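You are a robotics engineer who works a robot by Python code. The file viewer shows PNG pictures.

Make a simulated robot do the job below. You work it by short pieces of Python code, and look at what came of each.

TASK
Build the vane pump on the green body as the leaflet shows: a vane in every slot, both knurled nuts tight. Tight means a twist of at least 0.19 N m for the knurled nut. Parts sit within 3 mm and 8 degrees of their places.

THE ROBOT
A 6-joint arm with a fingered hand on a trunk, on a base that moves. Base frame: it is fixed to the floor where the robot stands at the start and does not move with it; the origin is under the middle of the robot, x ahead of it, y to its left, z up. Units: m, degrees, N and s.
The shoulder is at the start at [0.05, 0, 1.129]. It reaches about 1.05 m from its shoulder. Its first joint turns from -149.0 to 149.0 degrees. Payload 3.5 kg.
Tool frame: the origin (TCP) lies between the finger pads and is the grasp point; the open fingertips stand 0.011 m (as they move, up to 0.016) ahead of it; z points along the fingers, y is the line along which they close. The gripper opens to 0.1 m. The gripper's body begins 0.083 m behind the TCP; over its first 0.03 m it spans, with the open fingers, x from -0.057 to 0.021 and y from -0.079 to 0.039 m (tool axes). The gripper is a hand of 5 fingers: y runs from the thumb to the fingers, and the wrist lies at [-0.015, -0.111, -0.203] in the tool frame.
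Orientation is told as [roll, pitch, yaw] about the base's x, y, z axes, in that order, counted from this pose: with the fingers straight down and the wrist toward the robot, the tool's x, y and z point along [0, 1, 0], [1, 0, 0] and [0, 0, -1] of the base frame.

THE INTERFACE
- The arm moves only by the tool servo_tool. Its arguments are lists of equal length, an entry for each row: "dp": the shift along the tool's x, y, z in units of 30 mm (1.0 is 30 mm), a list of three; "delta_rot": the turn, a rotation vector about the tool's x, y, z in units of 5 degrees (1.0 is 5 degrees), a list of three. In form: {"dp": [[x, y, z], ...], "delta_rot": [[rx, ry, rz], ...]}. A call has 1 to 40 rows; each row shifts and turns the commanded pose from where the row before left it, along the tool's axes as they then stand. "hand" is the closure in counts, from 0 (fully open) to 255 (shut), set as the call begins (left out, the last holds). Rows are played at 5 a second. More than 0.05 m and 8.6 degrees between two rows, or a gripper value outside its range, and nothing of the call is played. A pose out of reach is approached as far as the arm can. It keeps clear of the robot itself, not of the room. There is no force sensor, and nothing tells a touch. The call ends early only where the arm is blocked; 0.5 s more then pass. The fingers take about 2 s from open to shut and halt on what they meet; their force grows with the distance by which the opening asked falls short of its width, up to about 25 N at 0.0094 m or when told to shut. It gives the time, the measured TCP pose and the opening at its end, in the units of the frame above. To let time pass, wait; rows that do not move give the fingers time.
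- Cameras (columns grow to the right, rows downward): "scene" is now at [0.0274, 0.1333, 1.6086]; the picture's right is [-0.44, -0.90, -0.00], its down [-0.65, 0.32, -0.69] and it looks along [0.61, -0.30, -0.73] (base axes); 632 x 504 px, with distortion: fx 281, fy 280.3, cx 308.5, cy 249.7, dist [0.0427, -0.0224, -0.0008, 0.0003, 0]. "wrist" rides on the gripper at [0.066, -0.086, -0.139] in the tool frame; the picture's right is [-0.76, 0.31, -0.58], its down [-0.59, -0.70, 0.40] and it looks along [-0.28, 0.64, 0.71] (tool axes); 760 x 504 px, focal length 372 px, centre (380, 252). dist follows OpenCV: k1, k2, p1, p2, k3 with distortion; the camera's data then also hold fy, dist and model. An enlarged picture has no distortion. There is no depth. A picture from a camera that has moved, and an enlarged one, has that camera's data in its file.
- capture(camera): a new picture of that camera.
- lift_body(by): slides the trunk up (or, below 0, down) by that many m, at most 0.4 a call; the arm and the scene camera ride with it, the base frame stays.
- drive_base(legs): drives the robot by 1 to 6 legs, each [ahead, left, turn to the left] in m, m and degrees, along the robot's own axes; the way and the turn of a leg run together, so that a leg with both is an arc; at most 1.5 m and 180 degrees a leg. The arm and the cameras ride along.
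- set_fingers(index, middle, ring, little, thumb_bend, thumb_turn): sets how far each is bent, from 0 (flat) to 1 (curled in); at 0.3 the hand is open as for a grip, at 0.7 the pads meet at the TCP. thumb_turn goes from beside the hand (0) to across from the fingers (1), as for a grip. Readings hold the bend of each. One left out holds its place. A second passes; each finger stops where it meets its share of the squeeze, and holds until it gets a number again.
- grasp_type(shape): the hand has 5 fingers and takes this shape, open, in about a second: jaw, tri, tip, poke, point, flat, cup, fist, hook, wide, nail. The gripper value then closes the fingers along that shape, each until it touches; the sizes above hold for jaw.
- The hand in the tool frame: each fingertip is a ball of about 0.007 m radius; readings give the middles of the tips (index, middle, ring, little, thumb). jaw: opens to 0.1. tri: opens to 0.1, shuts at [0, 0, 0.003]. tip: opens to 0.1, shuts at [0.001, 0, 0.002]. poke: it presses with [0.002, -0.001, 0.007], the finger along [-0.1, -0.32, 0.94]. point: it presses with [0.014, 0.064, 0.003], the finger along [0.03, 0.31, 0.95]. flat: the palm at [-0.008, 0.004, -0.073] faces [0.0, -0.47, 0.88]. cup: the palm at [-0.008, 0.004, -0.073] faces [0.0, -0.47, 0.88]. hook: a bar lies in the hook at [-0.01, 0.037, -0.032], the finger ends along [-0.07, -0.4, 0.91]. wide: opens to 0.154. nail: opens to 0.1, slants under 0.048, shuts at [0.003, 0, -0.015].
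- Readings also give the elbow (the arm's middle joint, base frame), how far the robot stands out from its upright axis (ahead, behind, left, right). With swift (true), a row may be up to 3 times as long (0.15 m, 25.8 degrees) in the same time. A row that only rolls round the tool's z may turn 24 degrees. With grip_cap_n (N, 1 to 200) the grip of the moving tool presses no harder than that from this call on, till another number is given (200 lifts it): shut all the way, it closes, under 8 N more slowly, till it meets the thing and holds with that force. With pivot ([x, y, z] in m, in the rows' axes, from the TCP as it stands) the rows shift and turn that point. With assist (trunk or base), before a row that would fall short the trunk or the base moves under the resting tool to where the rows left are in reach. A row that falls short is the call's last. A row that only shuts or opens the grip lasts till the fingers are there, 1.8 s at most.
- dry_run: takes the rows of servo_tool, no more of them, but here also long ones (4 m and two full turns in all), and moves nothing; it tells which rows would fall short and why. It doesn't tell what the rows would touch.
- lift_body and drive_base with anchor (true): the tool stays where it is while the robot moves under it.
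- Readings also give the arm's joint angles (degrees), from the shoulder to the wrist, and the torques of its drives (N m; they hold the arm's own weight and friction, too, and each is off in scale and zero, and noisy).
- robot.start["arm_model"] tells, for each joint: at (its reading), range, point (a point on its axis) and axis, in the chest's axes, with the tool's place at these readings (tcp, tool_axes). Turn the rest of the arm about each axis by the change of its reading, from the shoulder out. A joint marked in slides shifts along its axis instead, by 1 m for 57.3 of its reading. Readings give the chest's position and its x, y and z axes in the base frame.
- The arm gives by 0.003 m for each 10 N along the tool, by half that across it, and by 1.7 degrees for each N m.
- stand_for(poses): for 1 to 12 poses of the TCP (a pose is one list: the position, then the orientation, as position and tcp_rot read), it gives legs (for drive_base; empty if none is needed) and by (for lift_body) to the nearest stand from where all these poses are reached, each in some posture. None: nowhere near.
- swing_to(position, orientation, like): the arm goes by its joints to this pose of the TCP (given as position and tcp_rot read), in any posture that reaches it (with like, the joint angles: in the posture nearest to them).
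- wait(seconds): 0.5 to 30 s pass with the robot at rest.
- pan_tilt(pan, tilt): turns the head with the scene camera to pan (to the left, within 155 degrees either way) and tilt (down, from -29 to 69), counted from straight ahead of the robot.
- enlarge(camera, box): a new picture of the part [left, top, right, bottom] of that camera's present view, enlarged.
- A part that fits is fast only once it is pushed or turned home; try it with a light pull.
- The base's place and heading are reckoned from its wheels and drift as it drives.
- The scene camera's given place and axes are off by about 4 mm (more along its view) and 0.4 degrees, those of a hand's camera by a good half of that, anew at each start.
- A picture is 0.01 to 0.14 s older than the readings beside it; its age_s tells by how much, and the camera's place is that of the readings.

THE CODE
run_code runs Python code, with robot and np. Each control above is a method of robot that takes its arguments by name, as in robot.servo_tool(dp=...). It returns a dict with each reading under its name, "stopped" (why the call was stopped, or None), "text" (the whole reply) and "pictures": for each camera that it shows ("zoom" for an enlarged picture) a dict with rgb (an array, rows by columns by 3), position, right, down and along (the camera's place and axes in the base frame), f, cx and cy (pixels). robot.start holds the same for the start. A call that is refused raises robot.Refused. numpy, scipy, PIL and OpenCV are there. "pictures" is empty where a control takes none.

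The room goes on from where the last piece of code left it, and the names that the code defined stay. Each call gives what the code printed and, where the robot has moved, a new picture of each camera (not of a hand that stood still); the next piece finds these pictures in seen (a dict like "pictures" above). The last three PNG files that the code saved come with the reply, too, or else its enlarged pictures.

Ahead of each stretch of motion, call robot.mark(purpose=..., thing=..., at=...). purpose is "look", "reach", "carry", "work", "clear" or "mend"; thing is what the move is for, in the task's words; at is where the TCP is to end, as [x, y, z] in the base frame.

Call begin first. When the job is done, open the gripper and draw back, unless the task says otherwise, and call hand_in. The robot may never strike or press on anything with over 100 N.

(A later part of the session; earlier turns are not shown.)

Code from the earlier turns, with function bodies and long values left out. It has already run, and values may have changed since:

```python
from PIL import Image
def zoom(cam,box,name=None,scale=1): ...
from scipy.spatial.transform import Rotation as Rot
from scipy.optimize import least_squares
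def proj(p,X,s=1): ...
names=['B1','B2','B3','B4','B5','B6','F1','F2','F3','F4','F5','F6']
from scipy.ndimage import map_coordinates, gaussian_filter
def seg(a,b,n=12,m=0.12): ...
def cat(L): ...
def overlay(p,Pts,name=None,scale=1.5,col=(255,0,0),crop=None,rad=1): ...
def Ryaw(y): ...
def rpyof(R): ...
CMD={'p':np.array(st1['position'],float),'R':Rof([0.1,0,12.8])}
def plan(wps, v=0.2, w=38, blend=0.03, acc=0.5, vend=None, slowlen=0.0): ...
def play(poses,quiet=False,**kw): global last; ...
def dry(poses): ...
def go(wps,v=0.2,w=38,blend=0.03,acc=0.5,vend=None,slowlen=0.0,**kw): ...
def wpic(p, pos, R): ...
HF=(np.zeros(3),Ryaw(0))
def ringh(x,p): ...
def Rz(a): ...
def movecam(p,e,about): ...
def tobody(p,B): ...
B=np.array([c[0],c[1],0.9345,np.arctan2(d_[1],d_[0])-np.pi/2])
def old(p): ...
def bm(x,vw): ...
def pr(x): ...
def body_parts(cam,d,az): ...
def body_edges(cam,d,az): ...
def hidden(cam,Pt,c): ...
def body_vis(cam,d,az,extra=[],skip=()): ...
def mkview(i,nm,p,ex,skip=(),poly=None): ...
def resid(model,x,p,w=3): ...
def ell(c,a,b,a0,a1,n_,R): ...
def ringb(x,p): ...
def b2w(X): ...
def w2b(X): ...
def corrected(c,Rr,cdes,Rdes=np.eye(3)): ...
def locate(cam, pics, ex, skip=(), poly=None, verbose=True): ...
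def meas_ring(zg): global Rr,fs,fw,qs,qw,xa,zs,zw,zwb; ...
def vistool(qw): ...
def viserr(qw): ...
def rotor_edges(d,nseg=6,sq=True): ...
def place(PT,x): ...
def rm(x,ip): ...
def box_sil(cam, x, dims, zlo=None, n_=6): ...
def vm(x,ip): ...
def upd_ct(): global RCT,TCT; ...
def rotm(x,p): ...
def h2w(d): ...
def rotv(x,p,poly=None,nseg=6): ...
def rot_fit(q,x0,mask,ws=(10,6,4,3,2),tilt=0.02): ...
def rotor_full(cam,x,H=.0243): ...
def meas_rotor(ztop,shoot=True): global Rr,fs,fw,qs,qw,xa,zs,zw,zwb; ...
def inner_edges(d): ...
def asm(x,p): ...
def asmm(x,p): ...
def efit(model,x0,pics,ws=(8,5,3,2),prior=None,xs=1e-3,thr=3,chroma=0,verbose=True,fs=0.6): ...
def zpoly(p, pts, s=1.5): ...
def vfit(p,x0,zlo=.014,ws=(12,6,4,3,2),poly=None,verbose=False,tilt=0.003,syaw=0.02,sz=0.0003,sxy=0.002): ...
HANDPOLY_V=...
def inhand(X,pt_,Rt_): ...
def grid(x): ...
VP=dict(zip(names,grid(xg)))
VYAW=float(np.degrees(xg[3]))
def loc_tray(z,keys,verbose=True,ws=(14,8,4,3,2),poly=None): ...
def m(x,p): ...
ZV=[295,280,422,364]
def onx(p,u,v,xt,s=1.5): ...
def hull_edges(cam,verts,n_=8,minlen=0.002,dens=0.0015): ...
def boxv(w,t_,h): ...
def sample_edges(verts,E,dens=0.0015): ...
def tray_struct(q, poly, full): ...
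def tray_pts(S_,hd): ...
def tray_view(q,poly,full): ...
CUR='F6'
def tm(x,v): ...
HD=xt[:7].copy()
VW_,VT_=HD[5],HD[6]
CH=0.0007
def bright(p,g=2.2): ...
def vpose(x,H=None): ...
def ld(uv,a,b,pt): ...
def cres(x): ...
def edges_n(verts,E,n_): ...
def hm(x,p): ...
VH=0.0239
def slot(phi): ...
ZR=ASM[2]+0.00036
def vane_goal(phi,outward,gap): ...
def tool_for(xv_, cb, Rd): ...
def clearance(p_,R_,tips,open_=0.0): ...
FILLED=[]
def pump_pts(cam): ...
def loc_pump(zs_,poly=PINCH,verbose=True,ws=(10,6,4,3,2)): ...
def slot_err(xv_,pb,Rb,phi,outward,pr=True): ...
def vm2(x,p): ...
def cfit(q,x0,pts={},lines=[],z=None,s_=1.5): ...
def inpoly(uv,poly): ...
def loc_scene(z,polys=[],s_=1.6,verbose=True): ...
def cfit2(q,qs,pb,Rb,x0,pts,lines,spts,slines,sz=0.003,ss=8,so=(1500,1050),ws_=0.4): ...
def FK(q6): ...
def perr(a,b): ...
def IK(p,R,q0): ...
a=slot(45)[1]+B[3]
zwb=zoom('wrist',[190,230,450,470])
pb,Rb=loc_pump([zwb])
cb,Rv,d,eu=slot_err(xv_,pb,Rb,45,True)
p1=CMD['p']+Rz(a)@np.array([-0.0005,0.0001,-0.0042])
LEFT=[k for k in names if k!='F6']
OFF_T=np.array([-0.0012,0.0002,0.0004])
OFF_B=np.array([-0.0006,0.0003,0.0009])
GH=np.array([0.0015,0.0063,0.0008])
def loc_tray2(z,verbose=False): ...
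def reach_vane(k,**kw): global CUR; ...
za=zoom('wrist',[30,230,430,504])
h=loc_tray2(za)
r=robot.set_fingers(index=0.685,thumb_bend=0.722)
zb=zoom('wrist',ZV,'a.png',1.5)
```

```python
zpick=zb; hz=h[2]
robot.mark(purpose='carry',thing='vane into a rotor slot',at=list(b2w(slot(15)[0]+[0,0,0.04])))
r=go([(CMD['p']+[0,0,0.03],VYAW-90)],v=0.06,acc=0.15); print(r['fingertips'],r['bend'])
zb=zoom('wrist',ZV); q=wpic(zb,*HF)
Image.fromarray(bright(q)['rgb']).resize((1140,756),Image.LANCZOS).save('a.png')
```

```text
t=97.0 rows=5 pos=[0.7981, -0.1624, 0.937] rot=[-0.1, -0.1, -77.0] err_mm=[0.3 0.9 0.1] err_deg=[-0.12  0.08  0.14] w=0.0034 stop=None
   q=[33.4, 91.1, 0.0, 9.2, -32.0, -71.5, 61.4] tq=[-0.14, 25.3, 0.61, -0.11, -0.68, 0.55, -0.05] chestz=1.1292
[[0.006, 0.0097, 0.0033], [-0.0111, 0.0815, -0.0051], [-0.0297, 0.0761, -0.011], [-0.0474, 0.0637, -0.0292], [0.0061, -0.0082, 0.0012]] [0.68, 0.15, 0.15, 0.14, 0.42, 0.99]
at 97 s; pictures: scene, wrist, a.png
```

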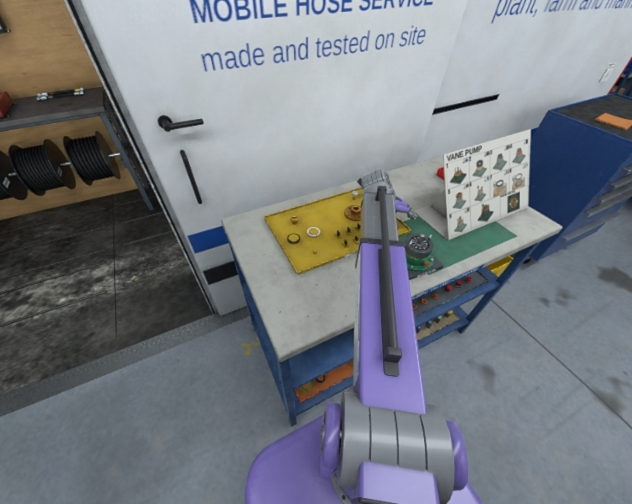

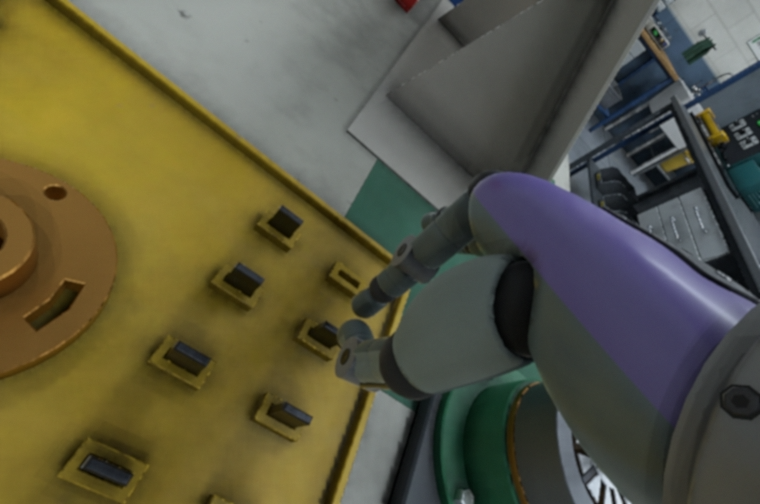

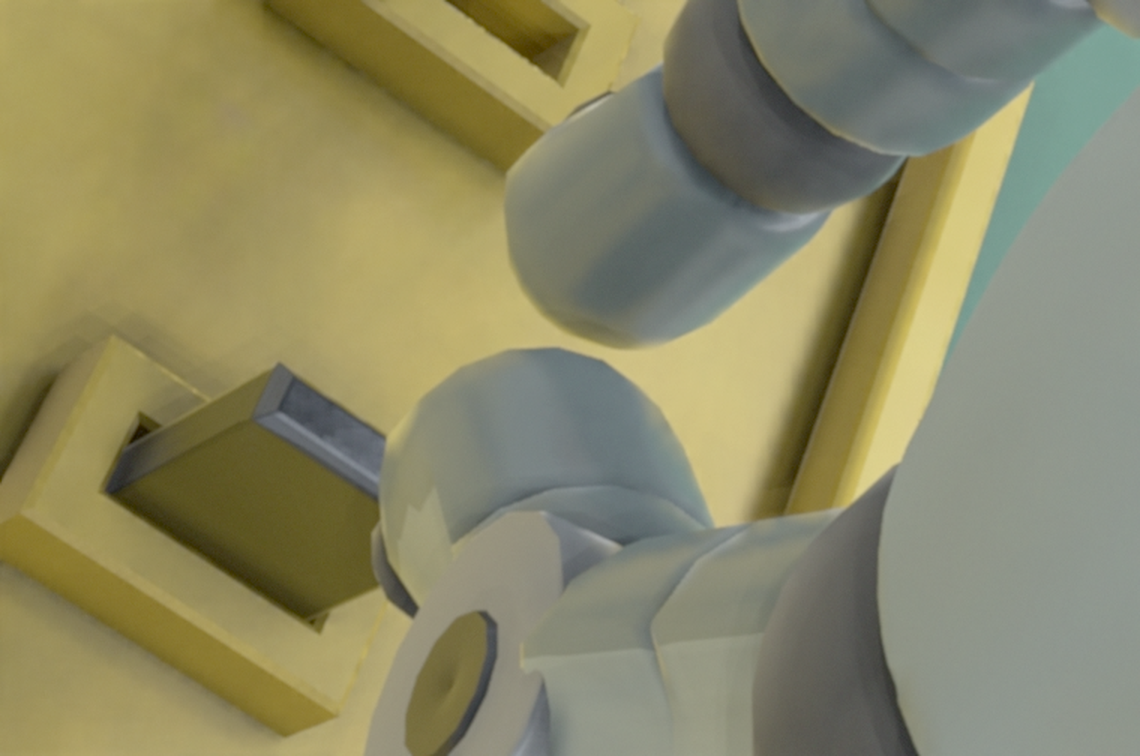

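```python
robot.mark(purpose='mend',thing='vane (grip again)',at=list(CMD['p']-[0,0,0.03]))
GH=np.array([-0.0005,0.0063,0.0012])
r=robot.set_fingers(index=0.655,thumb_bend=0.67); print(r['fingertips'],r['bend'])
tgt=VP['F5']-Rz(np.radians(VYAW-90))@GH-OFF_T
r=go([(tgt+[0,0,0.015],VYAW-90),(tgt,VYAW-90)],v=0.06,acc=0.15,blend=0.005)
r=robot.set_fingers(index=0.715,thumb_bend=0.728); print(r['time_s'],r['grip_width'],r['fingertips'],r['bend'])
za=zoom('wrist',[30,230,430,504]); h=loc_tray2(za); zb=zoom('wrist',ZV,'a.png',1.5)
```

```text
[[0.0064, 0.0122, 0.0028], [-0.0111, 0.0815, -0.0051], [-0.0297, 0.0761, -0.011], [-0.0474, 0.0637, -0.0292], [0.0056, -0.0148, 0.0013]] [0.65, 0.15, 0.15, 0.14, 0.43, 0.98]
t=99.4 rows=5 pos=[0.7989, -0.1643, 0.907] rot=[-0.1, -0.2, -77.0] err_mm=[0.7 0.9 0.5] err_deg=[-0.22  0.05  0.14] w=0.0134 stop=None
   q=[33.6, 88.3, 0.0, 9.3, -32.5, -69.1, 62.8] tq=[-0.66, 23.9, 0.34, -1.94, -0.61, 0.61, -0.05] chestz=1.1292
100.6 0.0011 [[0.0061, 0.0085, 0.0019], [-0.0111, 0.0815, -0.0051], [-0.0297, 0.0761, -0.011], [-0.0474, 0.0637, -0.0292], [0.0061, -0.0085, 0.0004]] [0.69, 0.15, 0.15, 0.14, 0.43, 0.98]
tray fit n [189] med 0.31 sdz 0.12 off [-0.86  0.6  -0.08] F5 in hand [-0.16  5.88  1.7 ]
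at 101 s; pictures: scene, wrist, a.png
```

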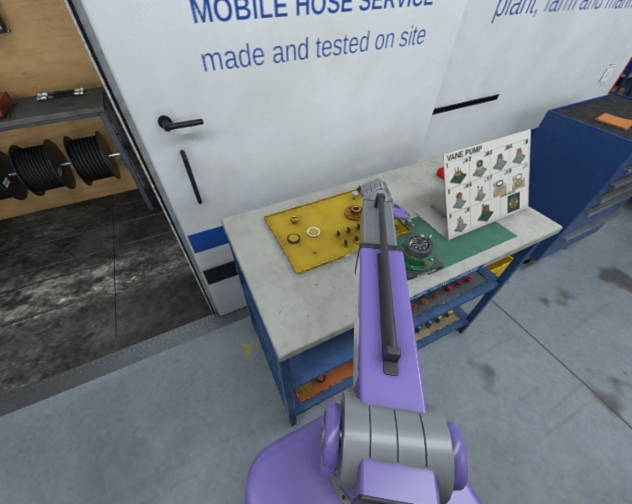

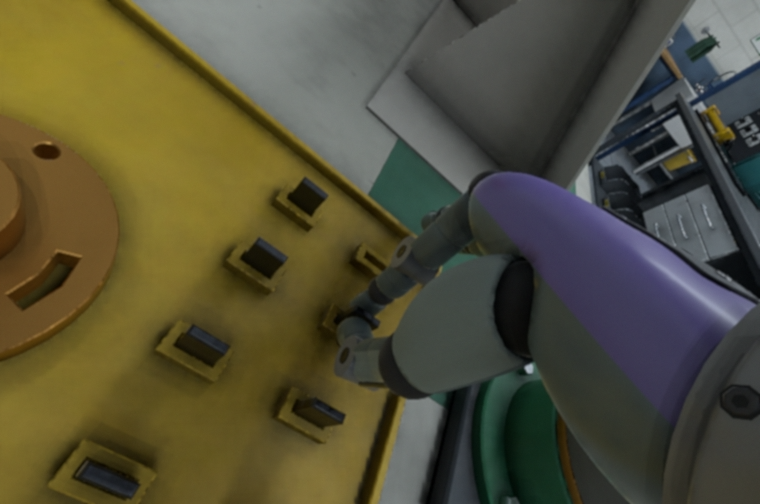

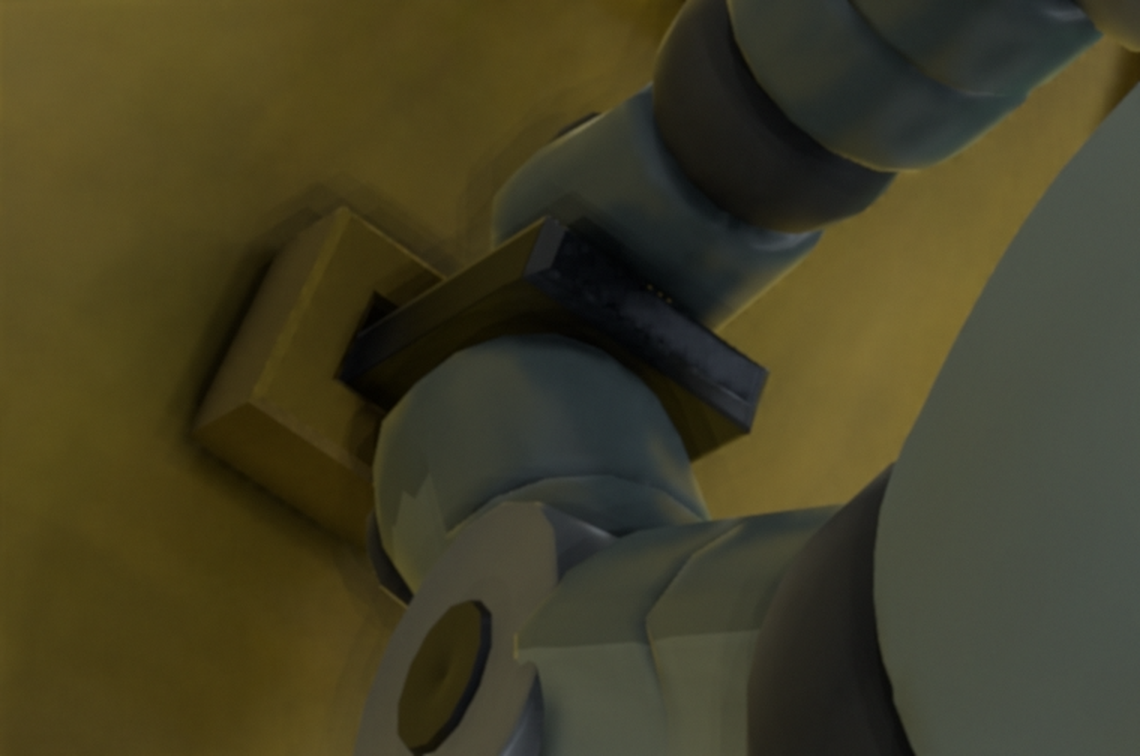

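```python
zpick=zb; hz=h[2]
robot.mark(purpose='carry',thing='vane into a rotor slot',at=list(b2w(slot(15)[0]+[0,0,0.04])))
r=go([(CMD['p']+[0,0,0.03],VYAW-90)],v=0.06,acc=0.15); print(r['fingertips'],r['bend'])
zb=zoom('wrist',ZV); q=wpic(zb,*HF)
Image.fromarray(bright(q)['rgb']).resize((1140,756),Image.LANCZOS).save('a.png')
```

```text
t=102.0 rows=5 pos=[0.7973, -0.1637, 0.9367] rot=[-0.1, -0.1, -77.0] err_mm=[-0.9  1.5  0.2] err_deg=[-0.12  0.08  0.14] w=0.0011 stop=None
   q=[33.6, 91.0, 0.0, 9.2, -31.9, -71.3, 61.2] tq=[0.41, 25.03, 0.43, -0.05, -0.57, 0.54, -0.14] chestz=1.1292
[[0.0061, 0.0085, 0.0019], [-0.0111, 0.0815, -0.0051], [-0.0297, 0.0761, -0.011], [-0.0474, 0.0637, -0.0292], [0.007, -0.0075, 0.0012]] [0.69, 0.15, 0.15, 0.14, 0.42, 0.98]
at 102 s; pictures: scene, wrist, a.png
```

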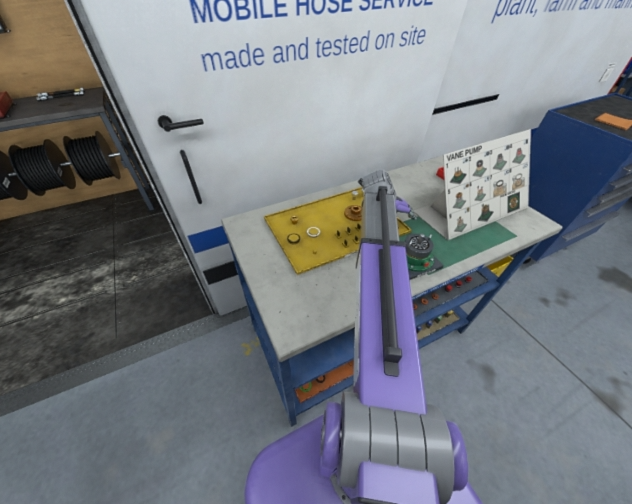

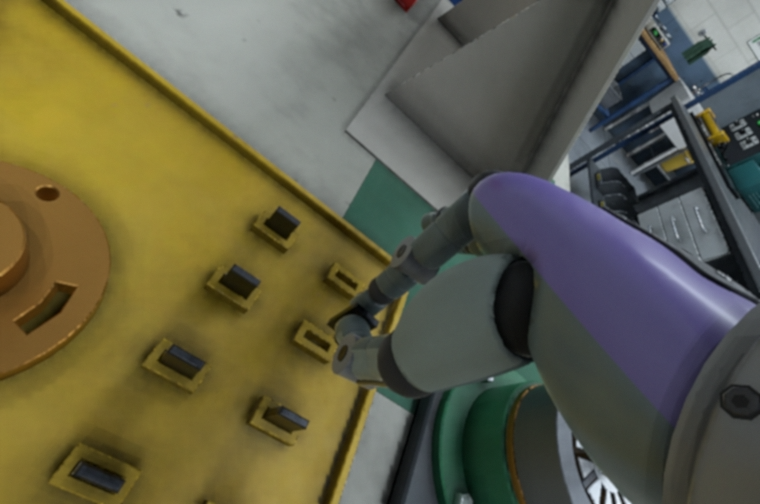

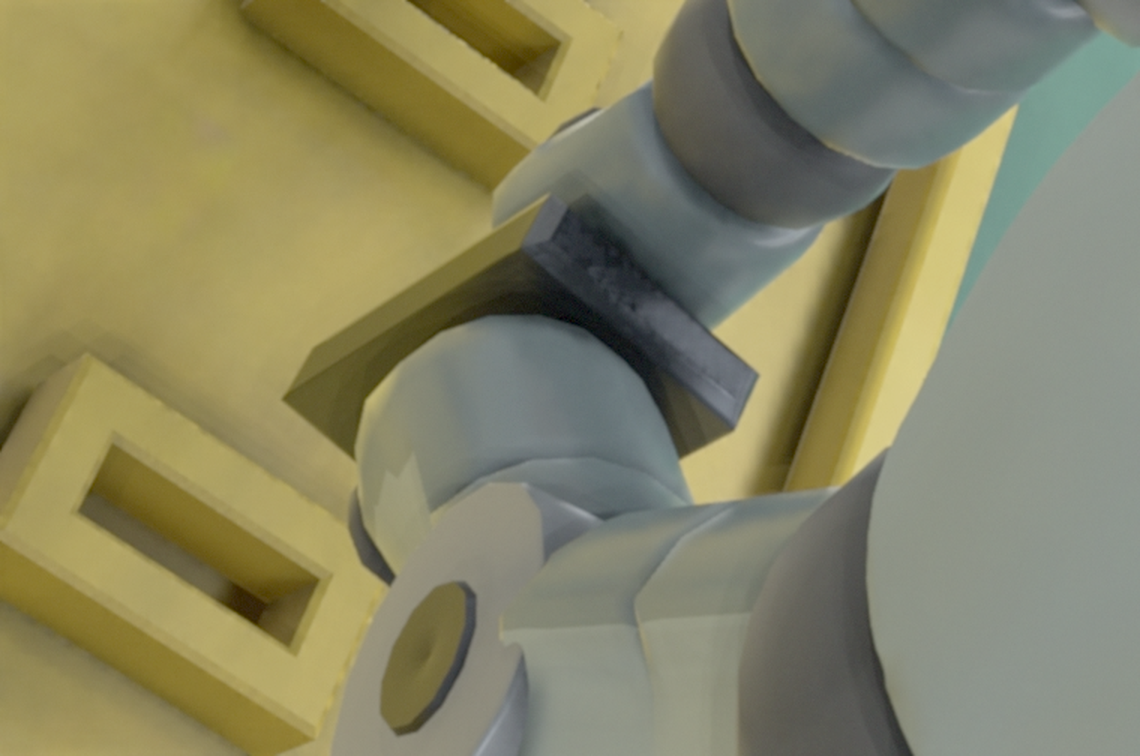

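```python
from scipy.optimize import minimize
VE=[(3,2,.08,.92,14),(2,1,.2,.8,5),(1,5,.03,.16,5),(3,7,.08,.92,16),(7,4,.2,.8,5),(4,5,.04,.2,5)]
VI=[(0,4,.08,.9,10),(0,1,.55,.92,6),(0,3,.2,.8,3)]
def vedges(x,EE):
    vs=vpose(x); return cat([seg(vs[a]+(vs[b]-vs[a])*s0,vs[a]+(vs[b]-vs[a])*s1,n_,0) for a,b,s0,s1,n_ in EE])
def vscore(q,im,x,d):
    Pt,T=vedges(x,VE); uv=proj(q,Pt); t_=proj(q,Pt+1e-4*T)-uv; t_/=np.linalg.norm(t_,axis=1)[:,None]; nn=np.stack([-t_[:,1],t_[:,0]],1)
    nn*=np.sign(((uv-proj(q,vpose(x).mean(0)))*nn).sum(1))[:,None]
    a=uv+nn*d-.5; b=uv-nn*d-.5
    g=map_coordinates(im,[a[:,1],a[:,0]],order=1,mode='nearest')-map_coordinates(im,[b[:,1],b[:,0]],order=1,mode='nearest')
    return np.tanh(g/0.25).mean()
def fit_inhand(z,zv,x0=None,sz=0.0004,search_=True,name='a.png'):
    q=wpic(z,*HF); qb_=bright(q); lum=np.log(q['rgb'].astype(float).sum(2)+15)
    x=np.array([GH[0],GH[1],zv,0,0,np.radians(85)]) if x0 is None else np.array(x0)
    if search_:
        best=None; sc=np.array([1e-3,1e-3,.04,.04,.07]); ix=[0,1,3,4,5]; ims={s:gaussian_filter(lum,s) for s in(5,2)}; rng=np.random.default_rng(0)
        def mkx(v): y=x.copy(); y[ix]+=v*sc; return y
        for k in range(8):
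            v=rng.normal(size=5)*(k>0)
            for s in(5,2): o=minimize(lambda v:-vscore(q,ims[s],mkx(v),s),v,method='Nelder-Mead',options=dict(xatol=.02,fatol=1e-3,initial_simplex=v+np.r_[np.zeros((1,5)),np.eye(5)*s/6])); v=o.x
            if best is None or o.fun<best.fun: best=o
        x=mkx(best.x); print('score %.2f'%-best.fun,end=' ')
    x0=x.copy(); x0[2]=zv if search_ else x[2]
    x=efit(lambda x,p:(p,*vedges(x,VE+VI)),x,[qb_],ws=(4,3,2) if search_ else (3,2),thr=1.0,prior=lambda x:(x-x0)/np.array([.002,.002,sz,.05,.05,.05]),verbose=False)
    print('vane in hand',(x[:3]*1e3).round(2),np.degrees(x[3:]).round(1),'n',efit.n,'med %.2f sdz %.2f'%(efit.med,efit.sd[2]*1e3))
    if name: overlay(qb_,vedges(x,VE+VI)[0],name,scale=2,crop=(300,180,1150,700))
    return x
xfree=fit_inhand(zb,hz,sz=0.01); xv_=fit_inhand(zb,hz); print(hz)
```

```text
score 0.85 vane in hand [1.7  5.89 0.8 ] [ 6.2 -0.5 81.4] n [63] med 0.23 sdz 0.43
score 0.85 vane in hand [1.22 6.23 1.45] [ 5.6 -0.1 81.9] n [66] med 0.30 sdz 0.30
0.0016959587507484736
at 102 s; pictures: a.png
```

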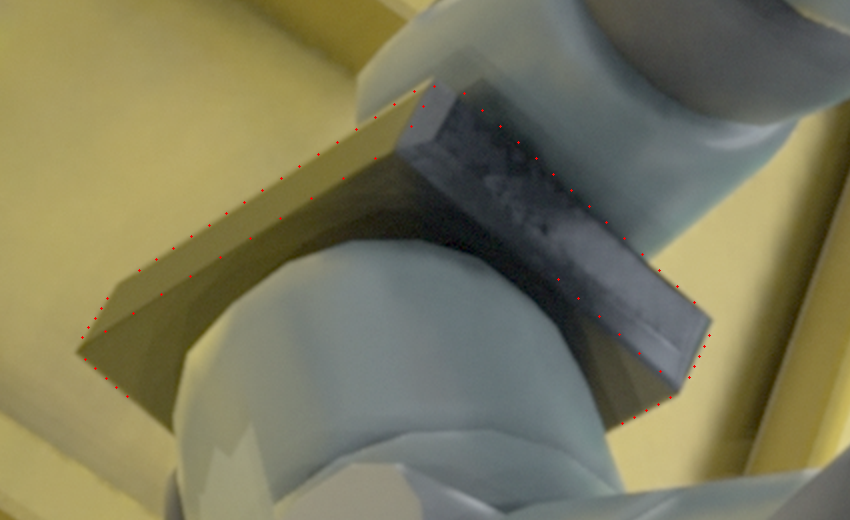

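```python
cs={3:(432,78),0:(396,151),2:(711,320),1:(680,391),4:(77,351),7:(117,285)}
def cr(x):
    Rr=Rot.from_euler('xyz',x[3:6]).as_matrix(); uv=proj(q,boxv(x[6],x[7],VH)@Rr.T+x[:3],2)-[300,180]
    return np.r_[np.concatenate([uv[k]-v for k,v in cs.items()]),ld(uv,4,5,(170,427)),ld(uv,1,5,(611,430)),(x[2]-hz)/1e-5]
s=least_squares(cr,np.r_[xv_,VW_,VT_],x_scale=1e-3); print(s.x[:3]*1e3,np.degrees(s.x[3:6]),s.x[6:]*1e3,s.fun.round(1))
VE=[(3,2,.78,.95,6),(2,1,.2,.8,6),(1,5,.03,.16,6),(3,7,.06,.92,18),(7,4,.2,.8,6),(4,5,.04,.22,6)]
VI=[(0,4,.05,.9,12),(0,1,.6,.94,8),(0,1,.04,.2,4),(0,3,.15,.7,5)]
xfree=fit_inhand(zb,hz,sz=0.01); xv_=fit_inhand(zb,hz)
```

```text
[0.7761 6.5483 1.6958] [ 3.9558  0.288  83.5307] [14.8655  3.751 ] [ 1.2  2.1 -1.5 -1.4  2.1 -0.2 -0.5  0.8 -0.1  0.2 -0.1 -0.3 -0.4 -1.8 -0. ]
score 0.93 vane in hand [0.46 6.77 2.18] [ 4.1  0.5 83.6] n [77] med 0.33 sdz 0.31
score 0.93 vane in hand [0.62 6.67 1.94] [ 4.1  0.5 83.7] n [77] med 0.24 sdz 0.24
at 102 s; pictures: a.png
```

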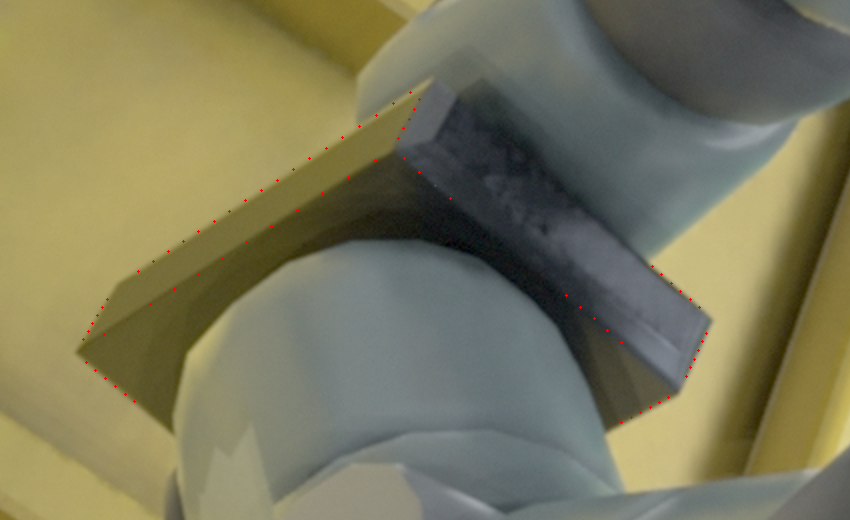

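```python
for xt in (0.014,0.0155,0.017): print('hub face',onx(q,427,657,xt))
def clearance(p_,R_,tips,open_=0.0):
    Ti=np.array(tips[0])+[0,open_,.0008]; Tt=np.array(tips[4])+[0,-open_,.0008]; hub=Tt+HUB
    caps={'th':(Tt,hub,.0078),'hubA':(hub+[.002,0,0],hub-[.002,0,0],.0088),'th2':(hub,Tt+[-.003,-.024,-.043],.009),'ix':(Ti,Ti+[0,.006,-.0145],.0075),'ix2':(Ti+[0,.006,-.0145],Ti+[0,.016,-.031],.008)}
    obs={'shaft':(0,0,.0067,.0606),'stL':(0,.0375,.0029,.050),'stR':(0,-.0375,.0029,.050),'ring':(0,0,.044,.0263)}; out={}
    for k,(a,b,r_) in caps.items():
        X=w2b(np.linspace(a,b,12)@R_.T+p_)
        for o,(cx,cy,ro,zt_) in obs.items():
            d=np.hypot(np.maximum(np.hypot(X[:,0]-cx,X[:,1]-cy)-ro,0),np.maximum(X[:,2]-zt_,0)).min()-r_
            if d<0.004: out[k+'-'+o]=round(float(d*1000),1)
    return out
HUB=np.array([-.001,-.018,-.011])
SL={15:True,75:True,105:True,135:True,165:False,195:False,225:False,255:False,285:False,315:True,345:True}
for ph,ow in SL.items():
    p_,R_=tool_for(xv_,*vane_goal(ph,ow,-0.008)); print(ph,rpyof(R_).round(0),clearance(p_,R_,last['fingertips']),clearance(p_,R_,last['fingertips'],.005))
def carry_vane(ph,gap=0.003):
    p_,R_=tool_for(xv_,*vane_goal(ph,SL[ph],gap)); p_=p_-OFF_B; p0=CMD['p'].copy()
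    robot.mark(purpose='carry',thing='vane into a rotor slot',at=list(p_-[0,0,gap+0.008]))
    y1=rpyof(R_)[2]; y1+=360*round((-40-y1)/360); dv=(p0-p_)*[1,1,0]; dv/=np.linalg.norm(dv)
    hi=1.027
    ps=plan([(np.r_[(p0-dv*0.01)[:2],1.0],CMD['yaw']+(y1-CMD['yaw'])*0.12),(np.r_[(p_+dv*0.06)[:2],hi],CMD['yaw']+(y1-CMD['yaw'])*0.8),(np.r_[p_[:2],hi],R_),(p_,R_)],v=0.18,w=42,acc=0.35,blend=[0.04,0.03,0.012],vend=0.015,slowlen=0.004)
    t_=dry(ps)
    if not t_.startswith('every row'): print(t_); raise SystemExit
    return play(ps)
def look_slot(ph,refit=True):
    global zb,zwb,pb,Rb,xv_,cb,Rv,d,eu
    zb=zoom('wrist',ZV); zwb=zoom('wrist',[215,225,475,465])
    pb,Rb=loc_pump([zwb],verbose=False); print('pump fit n',efit.n,'med %.2f'%efit.med,'sd',(efit.sd[:3]*1e3).round(2),'off',((b2w(pb)-CMD['p'])*1e3).round(2))
    q=wpic(zb,*HF)
    overlay(bright(q),vedges(xv_,VE+VI)[0],'a.png',scale=2,crop=(300,180,1150,700))
    overlay(bright(loc_pump.q[0]),loc_pump.pts,'b.png',scale=1.3)
    cb,Rv,d,eu=slot_err(xv_,pb,Rb,ph,SL[ph])
PINCH=np.array([(475,165),(440,215),(390,243),(386,265),(365,283),(348,300),(324,318),(328,345),(326,378),(362,398),(385,404),(420,410),(535,385),(560,440),(640,504),(760,504),(760,290)],np.float32)
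r=carry_vane(15); look_slot(15); zs=zoom('scene',[392,218,452,272],'c.png',1.3)
```

```text
hub face [ 14.     -25.7885 -10.7065]
hub face [ 15.5    -27.5058 -14.2927]
hub face [ 17.     -29.2231 -17.879 ]
15 [ -0.  -4. -60.] {'th-stL': 2.5, 'hubA-stL': 0.5, 'th2-stL': 0.6} {'th-stL': -1.2, 'th-ring': 3.7, 'hubA-stL': -3.7, 'th2-stL': -3.0}
75 [-0. -4.  0.] {} {'th-ring': 3.7}
105 [-0. -4. 30.] {'ix-stL': 3.5, 'ix2-stL': 3.6} {'th-ring': 3.7, 'ix-stL': 3.6}
135 [-0. -4. 60.] {'ix2-stL': 3.6} {'th-ring': 3.7, 'ix-stL': -0.3, 'ix2-stL': -0.6}
165 [ -0.  -4. -90.] {} {'th-ring': 3.7}
195 [ -0.  -4. -60.] {} {'th-ring': 3.7}
225 [ -0.  -4. -30.] {'ix2-stR': 4.0} {'th-ring': 3.7, 'ix-stR': 0.6, 'ix2-stR': 0.3}
255 [-0. -4.  0.] {} {'th-ring': 3.7}
285 [-0. -4. 30.] {'th-stR': 3.1} {'th-stR': 3.4, 'th-ring': 3.7}
315 [  -0.   -4. -120.] {'ix-stR': 3.8, 'ix2-stR': 3.2} {'th-ring': 3.7, 'ix-stR': -0.6, 'ix2-stR': -0.9}
345 [ -0.  -4. -90.] {} {'th-ring': 3.7}
t=104.3 rows=10 pos=[0.6676, -0.1895, 0.9843] rot=[-0.2, -4.2, -59.5] err_mm=[-0.2  0.5 -0.3] err_deg=[-0.15  0.14  0.05] w=0.0011 stop=None
   q=[43.5, 95.6, 0.0, 1.5, -21.7, -60.0, 33.6] tq=[0.54, 19.12, 0.73, 2.32, -0.29, 1.08, -0.12] chestz=1.1292
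pump fit n [192] med 0.33 sd [0.08 0.1  0.15] off [-0.81  0.54 -0.14]
slot 15: radial -0.19 tang 0.26 gap 1.93 mm; tilt_u -0.1 tilt_t 0.3 yaw -0.1
at 104 s; pictures: scene, wrist, a.png, b.png, c.png
```

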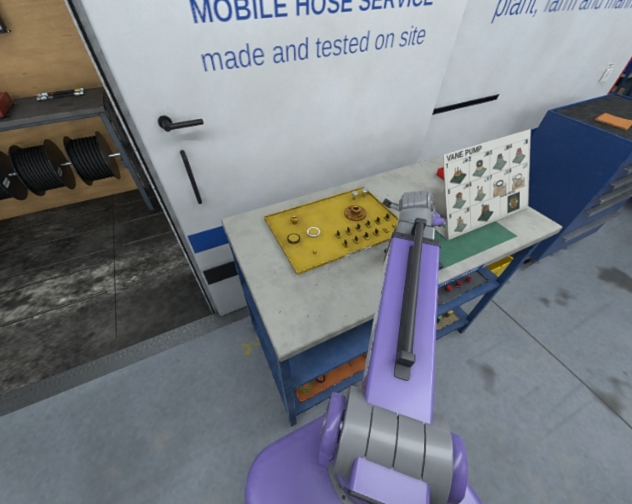

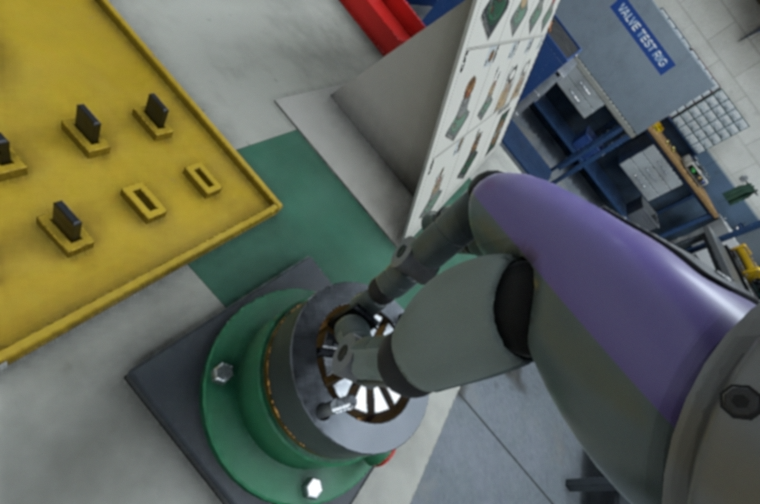

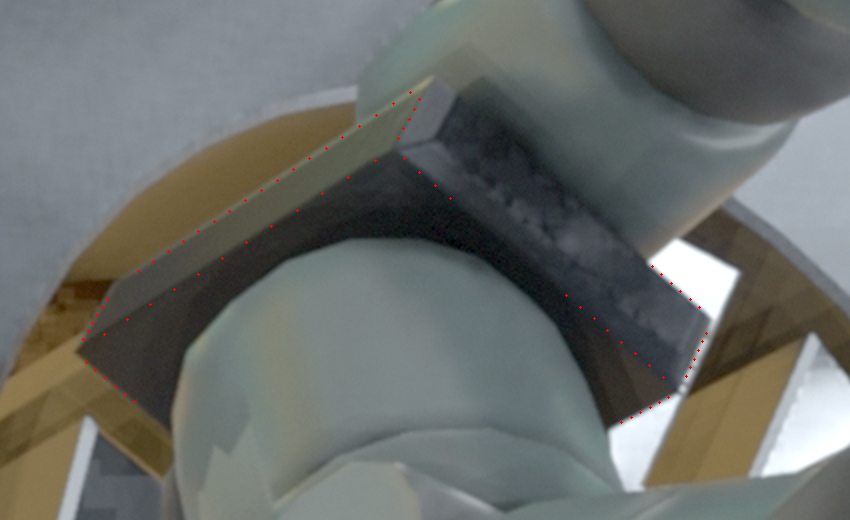

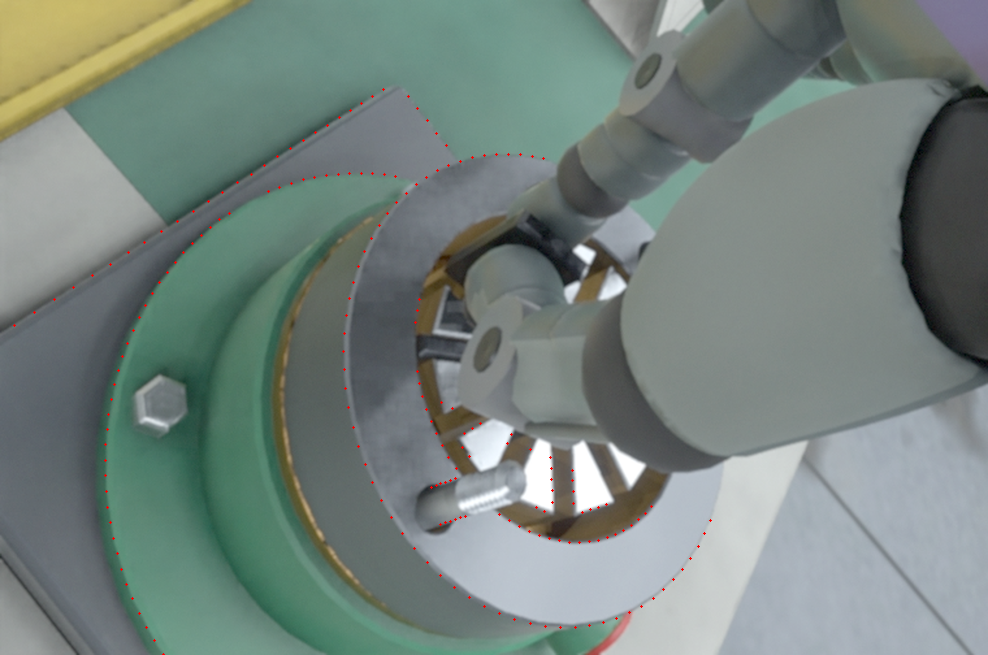

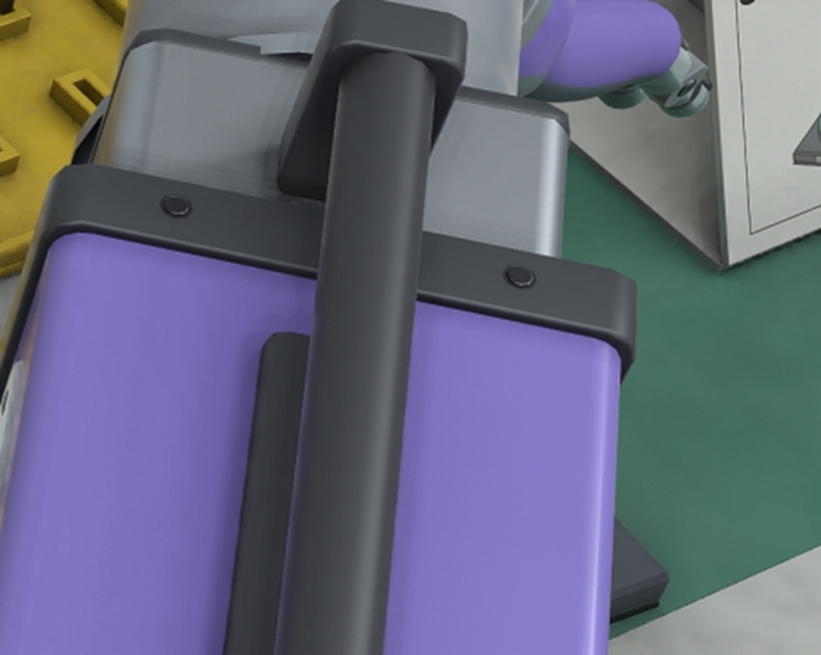

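```python
def insert(ph,depth,gain=0.8):
    a=slot(ph)[1]+B[3]; gap=d[2]-ZR-CH
    p1=CMD['p']+Rz(a)@np.array([-d[0],-d[1],0])*gain+[0,0,-max(gap-0.0012,0)]; z2=CMD['p'][2]-gap-depth
    ps=[(p1,CMD['R'])]; z=p1[2]
    for st in (0.0012,0.0014,0.002,0.003,0.003,0.003,0.003):
        if z-z2<1e-4: break
        z=max(z-st,z2); ps.append((np.r_[p1[:2],z],CMD['R']))
    return play(ps)
r=insert(15,0.006); look_slot(15)
print(clearance(b2w(pb),Rz(B[3])@Rb@Ryaw(0),last['fingertips']),clearance(b2w(pb),Rz(B[3])@Rb@Ryaw(0),last['fingertips'],.002))
```

```text
t=105.7 rows=5 pos=[0.6694, -0.1891, 0.9765] rot=[-0.2, -4.2, -59.5] err_mm=[ 1.3  1.  -0.2] err_deg=[-0.15  0.14  0.05] w=0.0011 stop=None
   q=[43.5, 94.8, 0.0, 1.4, -21.9, -59.3, 33.9] tq=[0.58, 20.72, 0.47, 0.86, -0.41, 1.08, -0.01] chestz=1.1292
pump fit n [169] med 0.36 sd [0.07 0.09 0.15] off [-0.91  0.1   0.32]
slot 15: radial -0.31 tang -0.28 gap -5.54 mm; tilt_u -0.0 tilt_t 0.3 yaw -0.1
{'th-stL': 3.9, 'hubA-stL': 1.9, 'th2-stL': 2.5} {'th-stL': 2.4, 'hubA-stL': 0.2, 'th2-stL': 1.0}
at 106 s; pictures: scene, wrist, a.png, b.png
```

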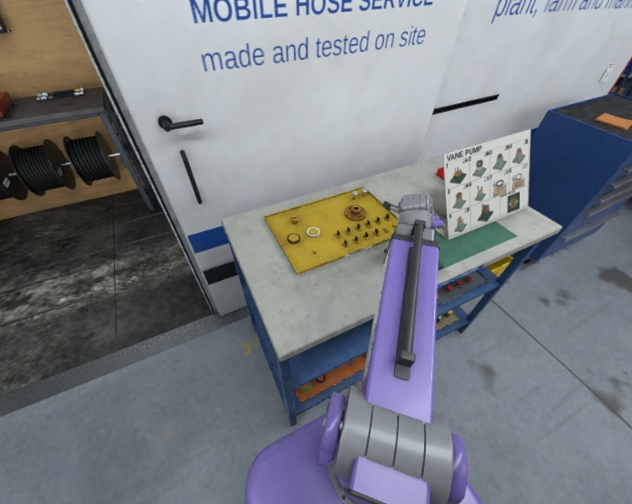

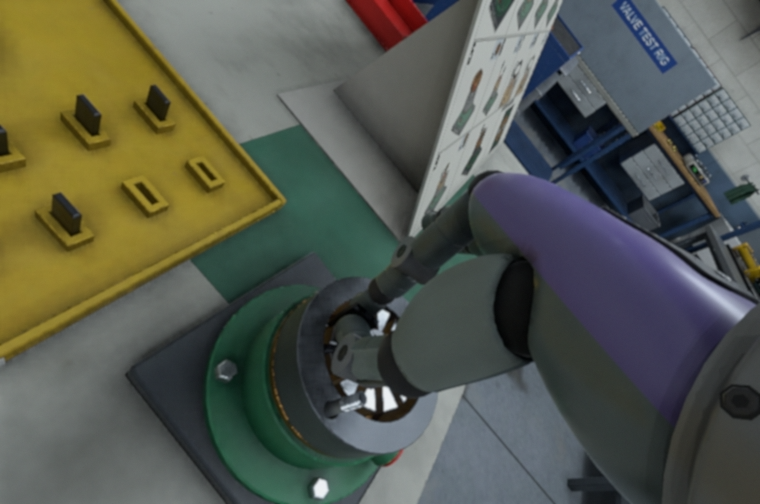

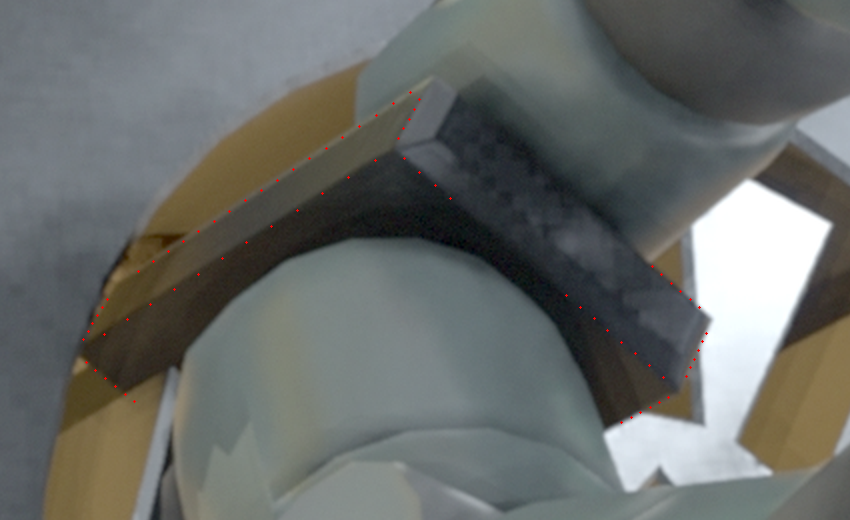

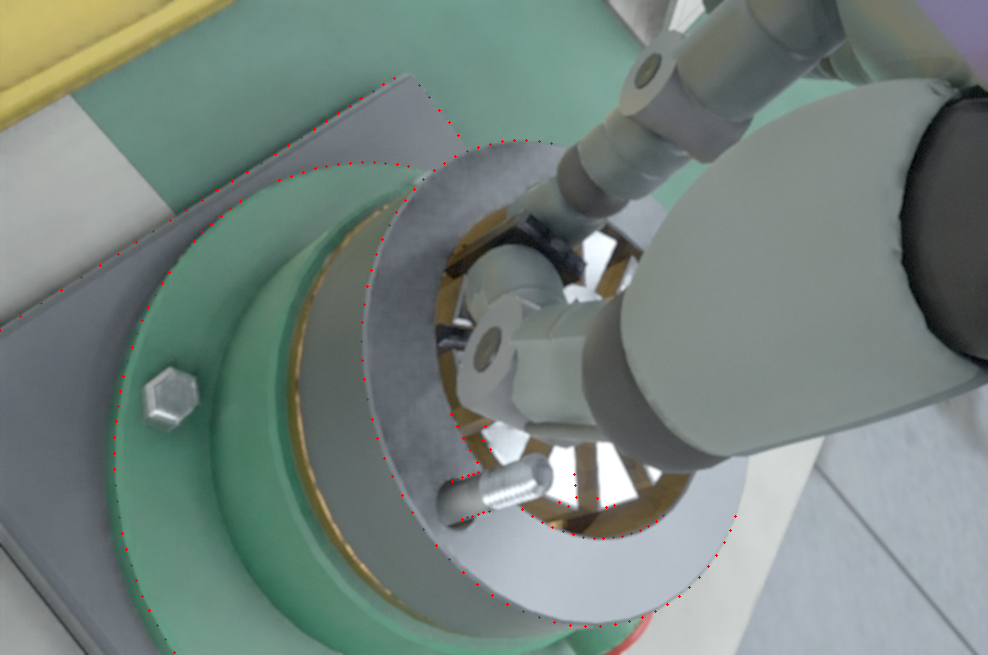

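```python
robot.mark(purpose='clear',thing='vane',at=[float(v) for v in CMD['p']])
last=robot.set_fingers(index=0.655,thumb_bend=0.70)
print(last['text'][:900])
z=zoom('wrist',[230,230,460,430],'a.png')
print(FILLED,LEFT)
import inspect
```

```text
time_s: 106.9
position: [0.6687, -0.1894, 0.9784]
tcp_rot: [-0.4, -4.1, -59.7]
grip_width: 0.0093
shape: fingers
bend: [0.65, 0.15, 0.15, 0.14, 0.43, 0.98]
fingertips: [[0.0065, 0.013, 0.0027], [-0.0111, 0.0815, -0.0051], [-0.0297, 0.0761, -0.011], [-0.0474, 0.0637, -0.0292], [0.007, -0.0108, 0.0006]]
joint angles: [43.4, 94.9, 0.0, 1.5, -21.9, -59.4, 34.1]
joint torques: [0.49, 18.93, 0.3, -1.21, -0.71, 0.1, -0.22]
elbow: [0.5065, -0.0393, 1.1655]
trunk travel left (down, up): [-0.624, 0.086]
robot x, y, heading: [0.1115, 0.1573, 12.8]
stands out: [0.516, 0.341, 0.31, 0.555]
chest position: [0.1103, 0.1571, 1.1292]
chest axes: [[0.9753, 0.2209, -0.0006], [-0.2209, 0.9753, 0.0003], [0.0006, -0.0002, 1.0]]
head pan, tilt: [-26.4, 46.7]
[45] ['B1', 'B2', 'B3', 'B4', 'B5', 'B6', 'F1', 'F2', 'F3', 'F4', 'F5']
at 107 s; pictures: scene, wrist, a.png
```

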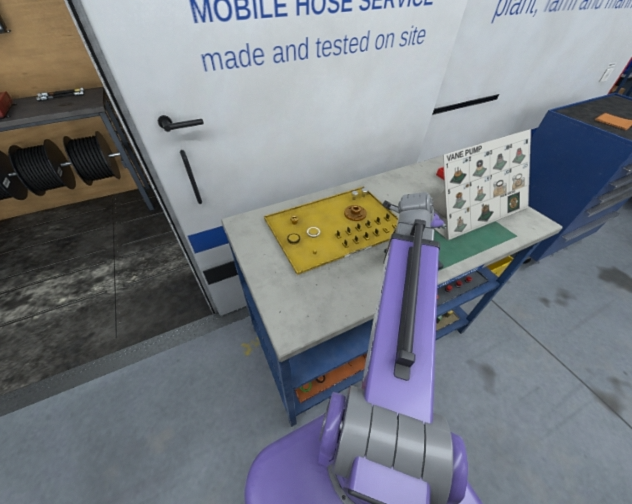

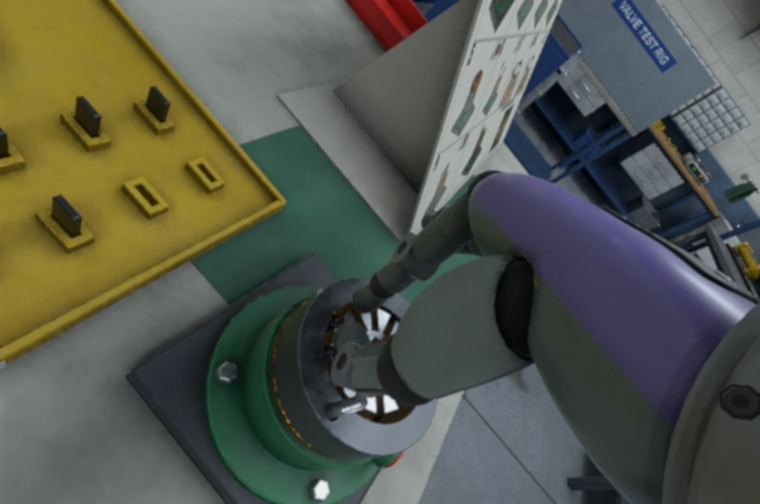

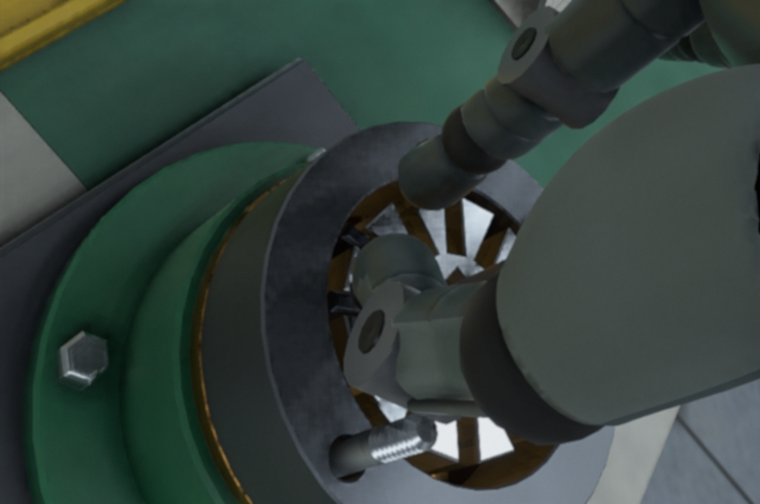

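```python
z=zoom('wrist',[300,290,400,380],'a.png')
from PIL import Image
Image.fromarray(bright(z)['rgb'] if isinstance(bright(z),dict) else bright(z)).save('a.png')
```

```text
at 107 s; pictures: a.png
```

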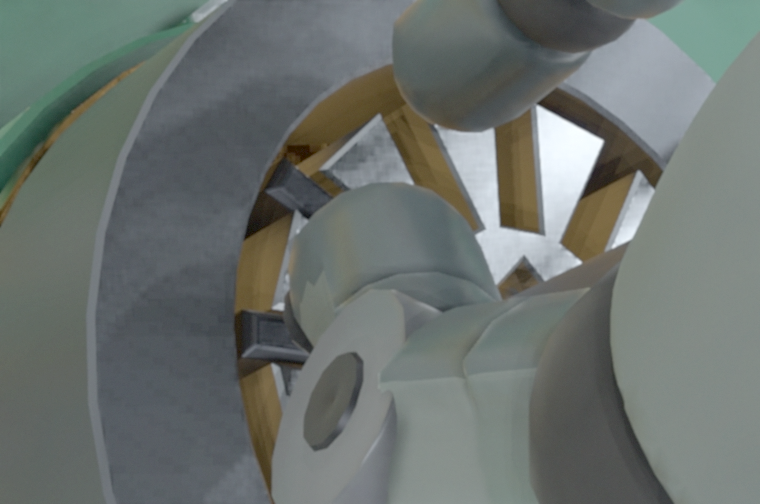

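```python
FILLED.append(15); LEFT.remove('F5')
GH0=GH.copy(); GH=GH0+np.array([0.0006,0,0])
reach_vane('F4'); GH=GH0.copy()
print(last['fingertips'])
za=zoom('wrist',[30,230,430,504]); h=loc_tray2(za)
z=zoom('wrist',ZV,'a.png')
```

```text
t=109.3 rows=10 pos=[0.7879, -0.1218, 0.9067] rot=[-0.2, -0.1, -77.0] err_mm=[-0.4 -0.1  0.2] err_deg=[-0.14  0.17  0.14] w=0.012 stop=None
   q=[30.1, 88.1, 0.0, 7.9, -33.6, -70.9, 66.0] tq=[-0.06, 23.42, 0.34, -1.07, -0.67, 0.58, 0.02] chestz=1.1292
[[0.0065, 0.013, 0.0027], [-0.0111, 0.0815, -0.0051], [-0.0297, 0.0761, -0.011], [-0.0474, 0.0637, -0.0292], [0.0043, -0.0136, 0.0023]]
tray fit n [192] med 0.35 sdz 0.13 off [-1.14  0.28 -0.96] F4 in hand [0.18 6.21 2.59]
at 109 s; pictures: scene, wrist, a.png
```

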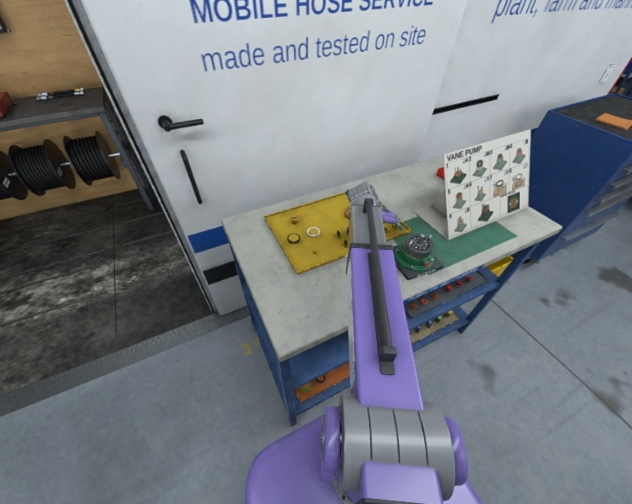

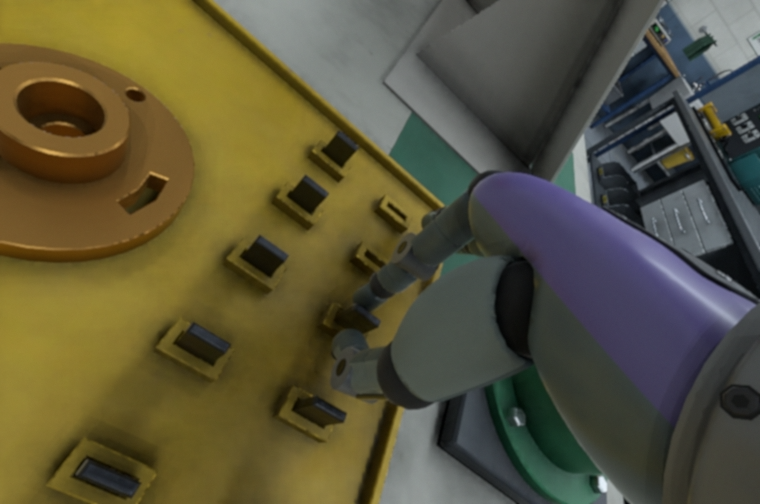

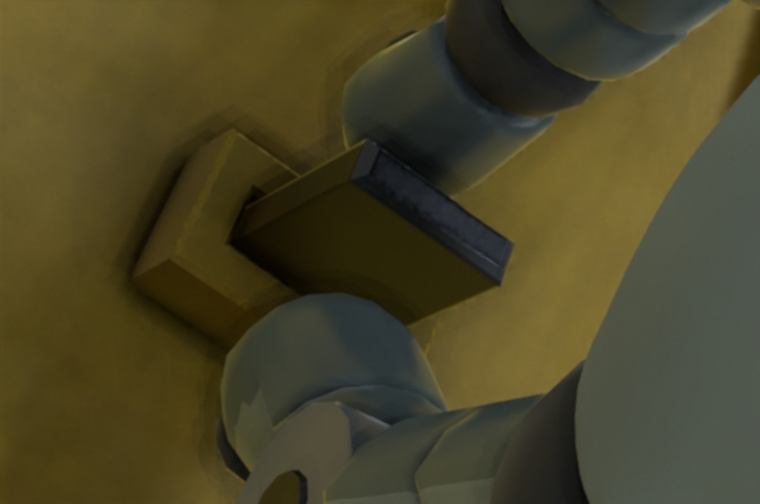

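```python
def pinch_lift():
    global last,za,hz,zb,xv_
    last=robot.set_fingers(index=0.715,thumb_bend=0.728)
    print('w',last['grip_width'],last['bend'],last['fingertips'][0],last['fingertips'][4])
    za=zoom('wrist',[30,230,430,504]); h=loc_tray2(za); hz=h[2]
    if last['grip_width']>0.003: print('grip too light'); return False
    robot.mark(purpose='carry',thing='vane out of its pocket',at=list(CMD['p']+[0,0,0.03]))
    go([(CMD['p']+[0,0,0.03],VYAW-90)],v=0.06,acc=0.15,quiet=True)
    print('w',last['grip_width'],last['fingertips'][0],last['fingertips'][4])
    zb=zoom('wrist',ZV); xv_=fit_inhand(zb,hz); return True
pinch_lift()
```

```text
w 0.0024 [0.7, 0.15, 0.15, 0.14, 0.42, 0.98] [0.0059, 0.0076, 0.0023] [0.0073, -0.0098, 0.0022]
tray fit n [190] med 0.33 sdz 0.12 off [-1.16  0.1  -1.05] F4 in hand [0.01 6.27 2.68]
w 0.0023 [0.0058, 0.0062, 0.002] [0.0079, -0.0108, 0.0018]
score 0.96 vane in hand [-4.02  6.89  2.69] [-7.9 -0.2 83.9] n [77] med 0.22 sdz 0.24
at 112 s; pictures: scene, wrist, a.png
```

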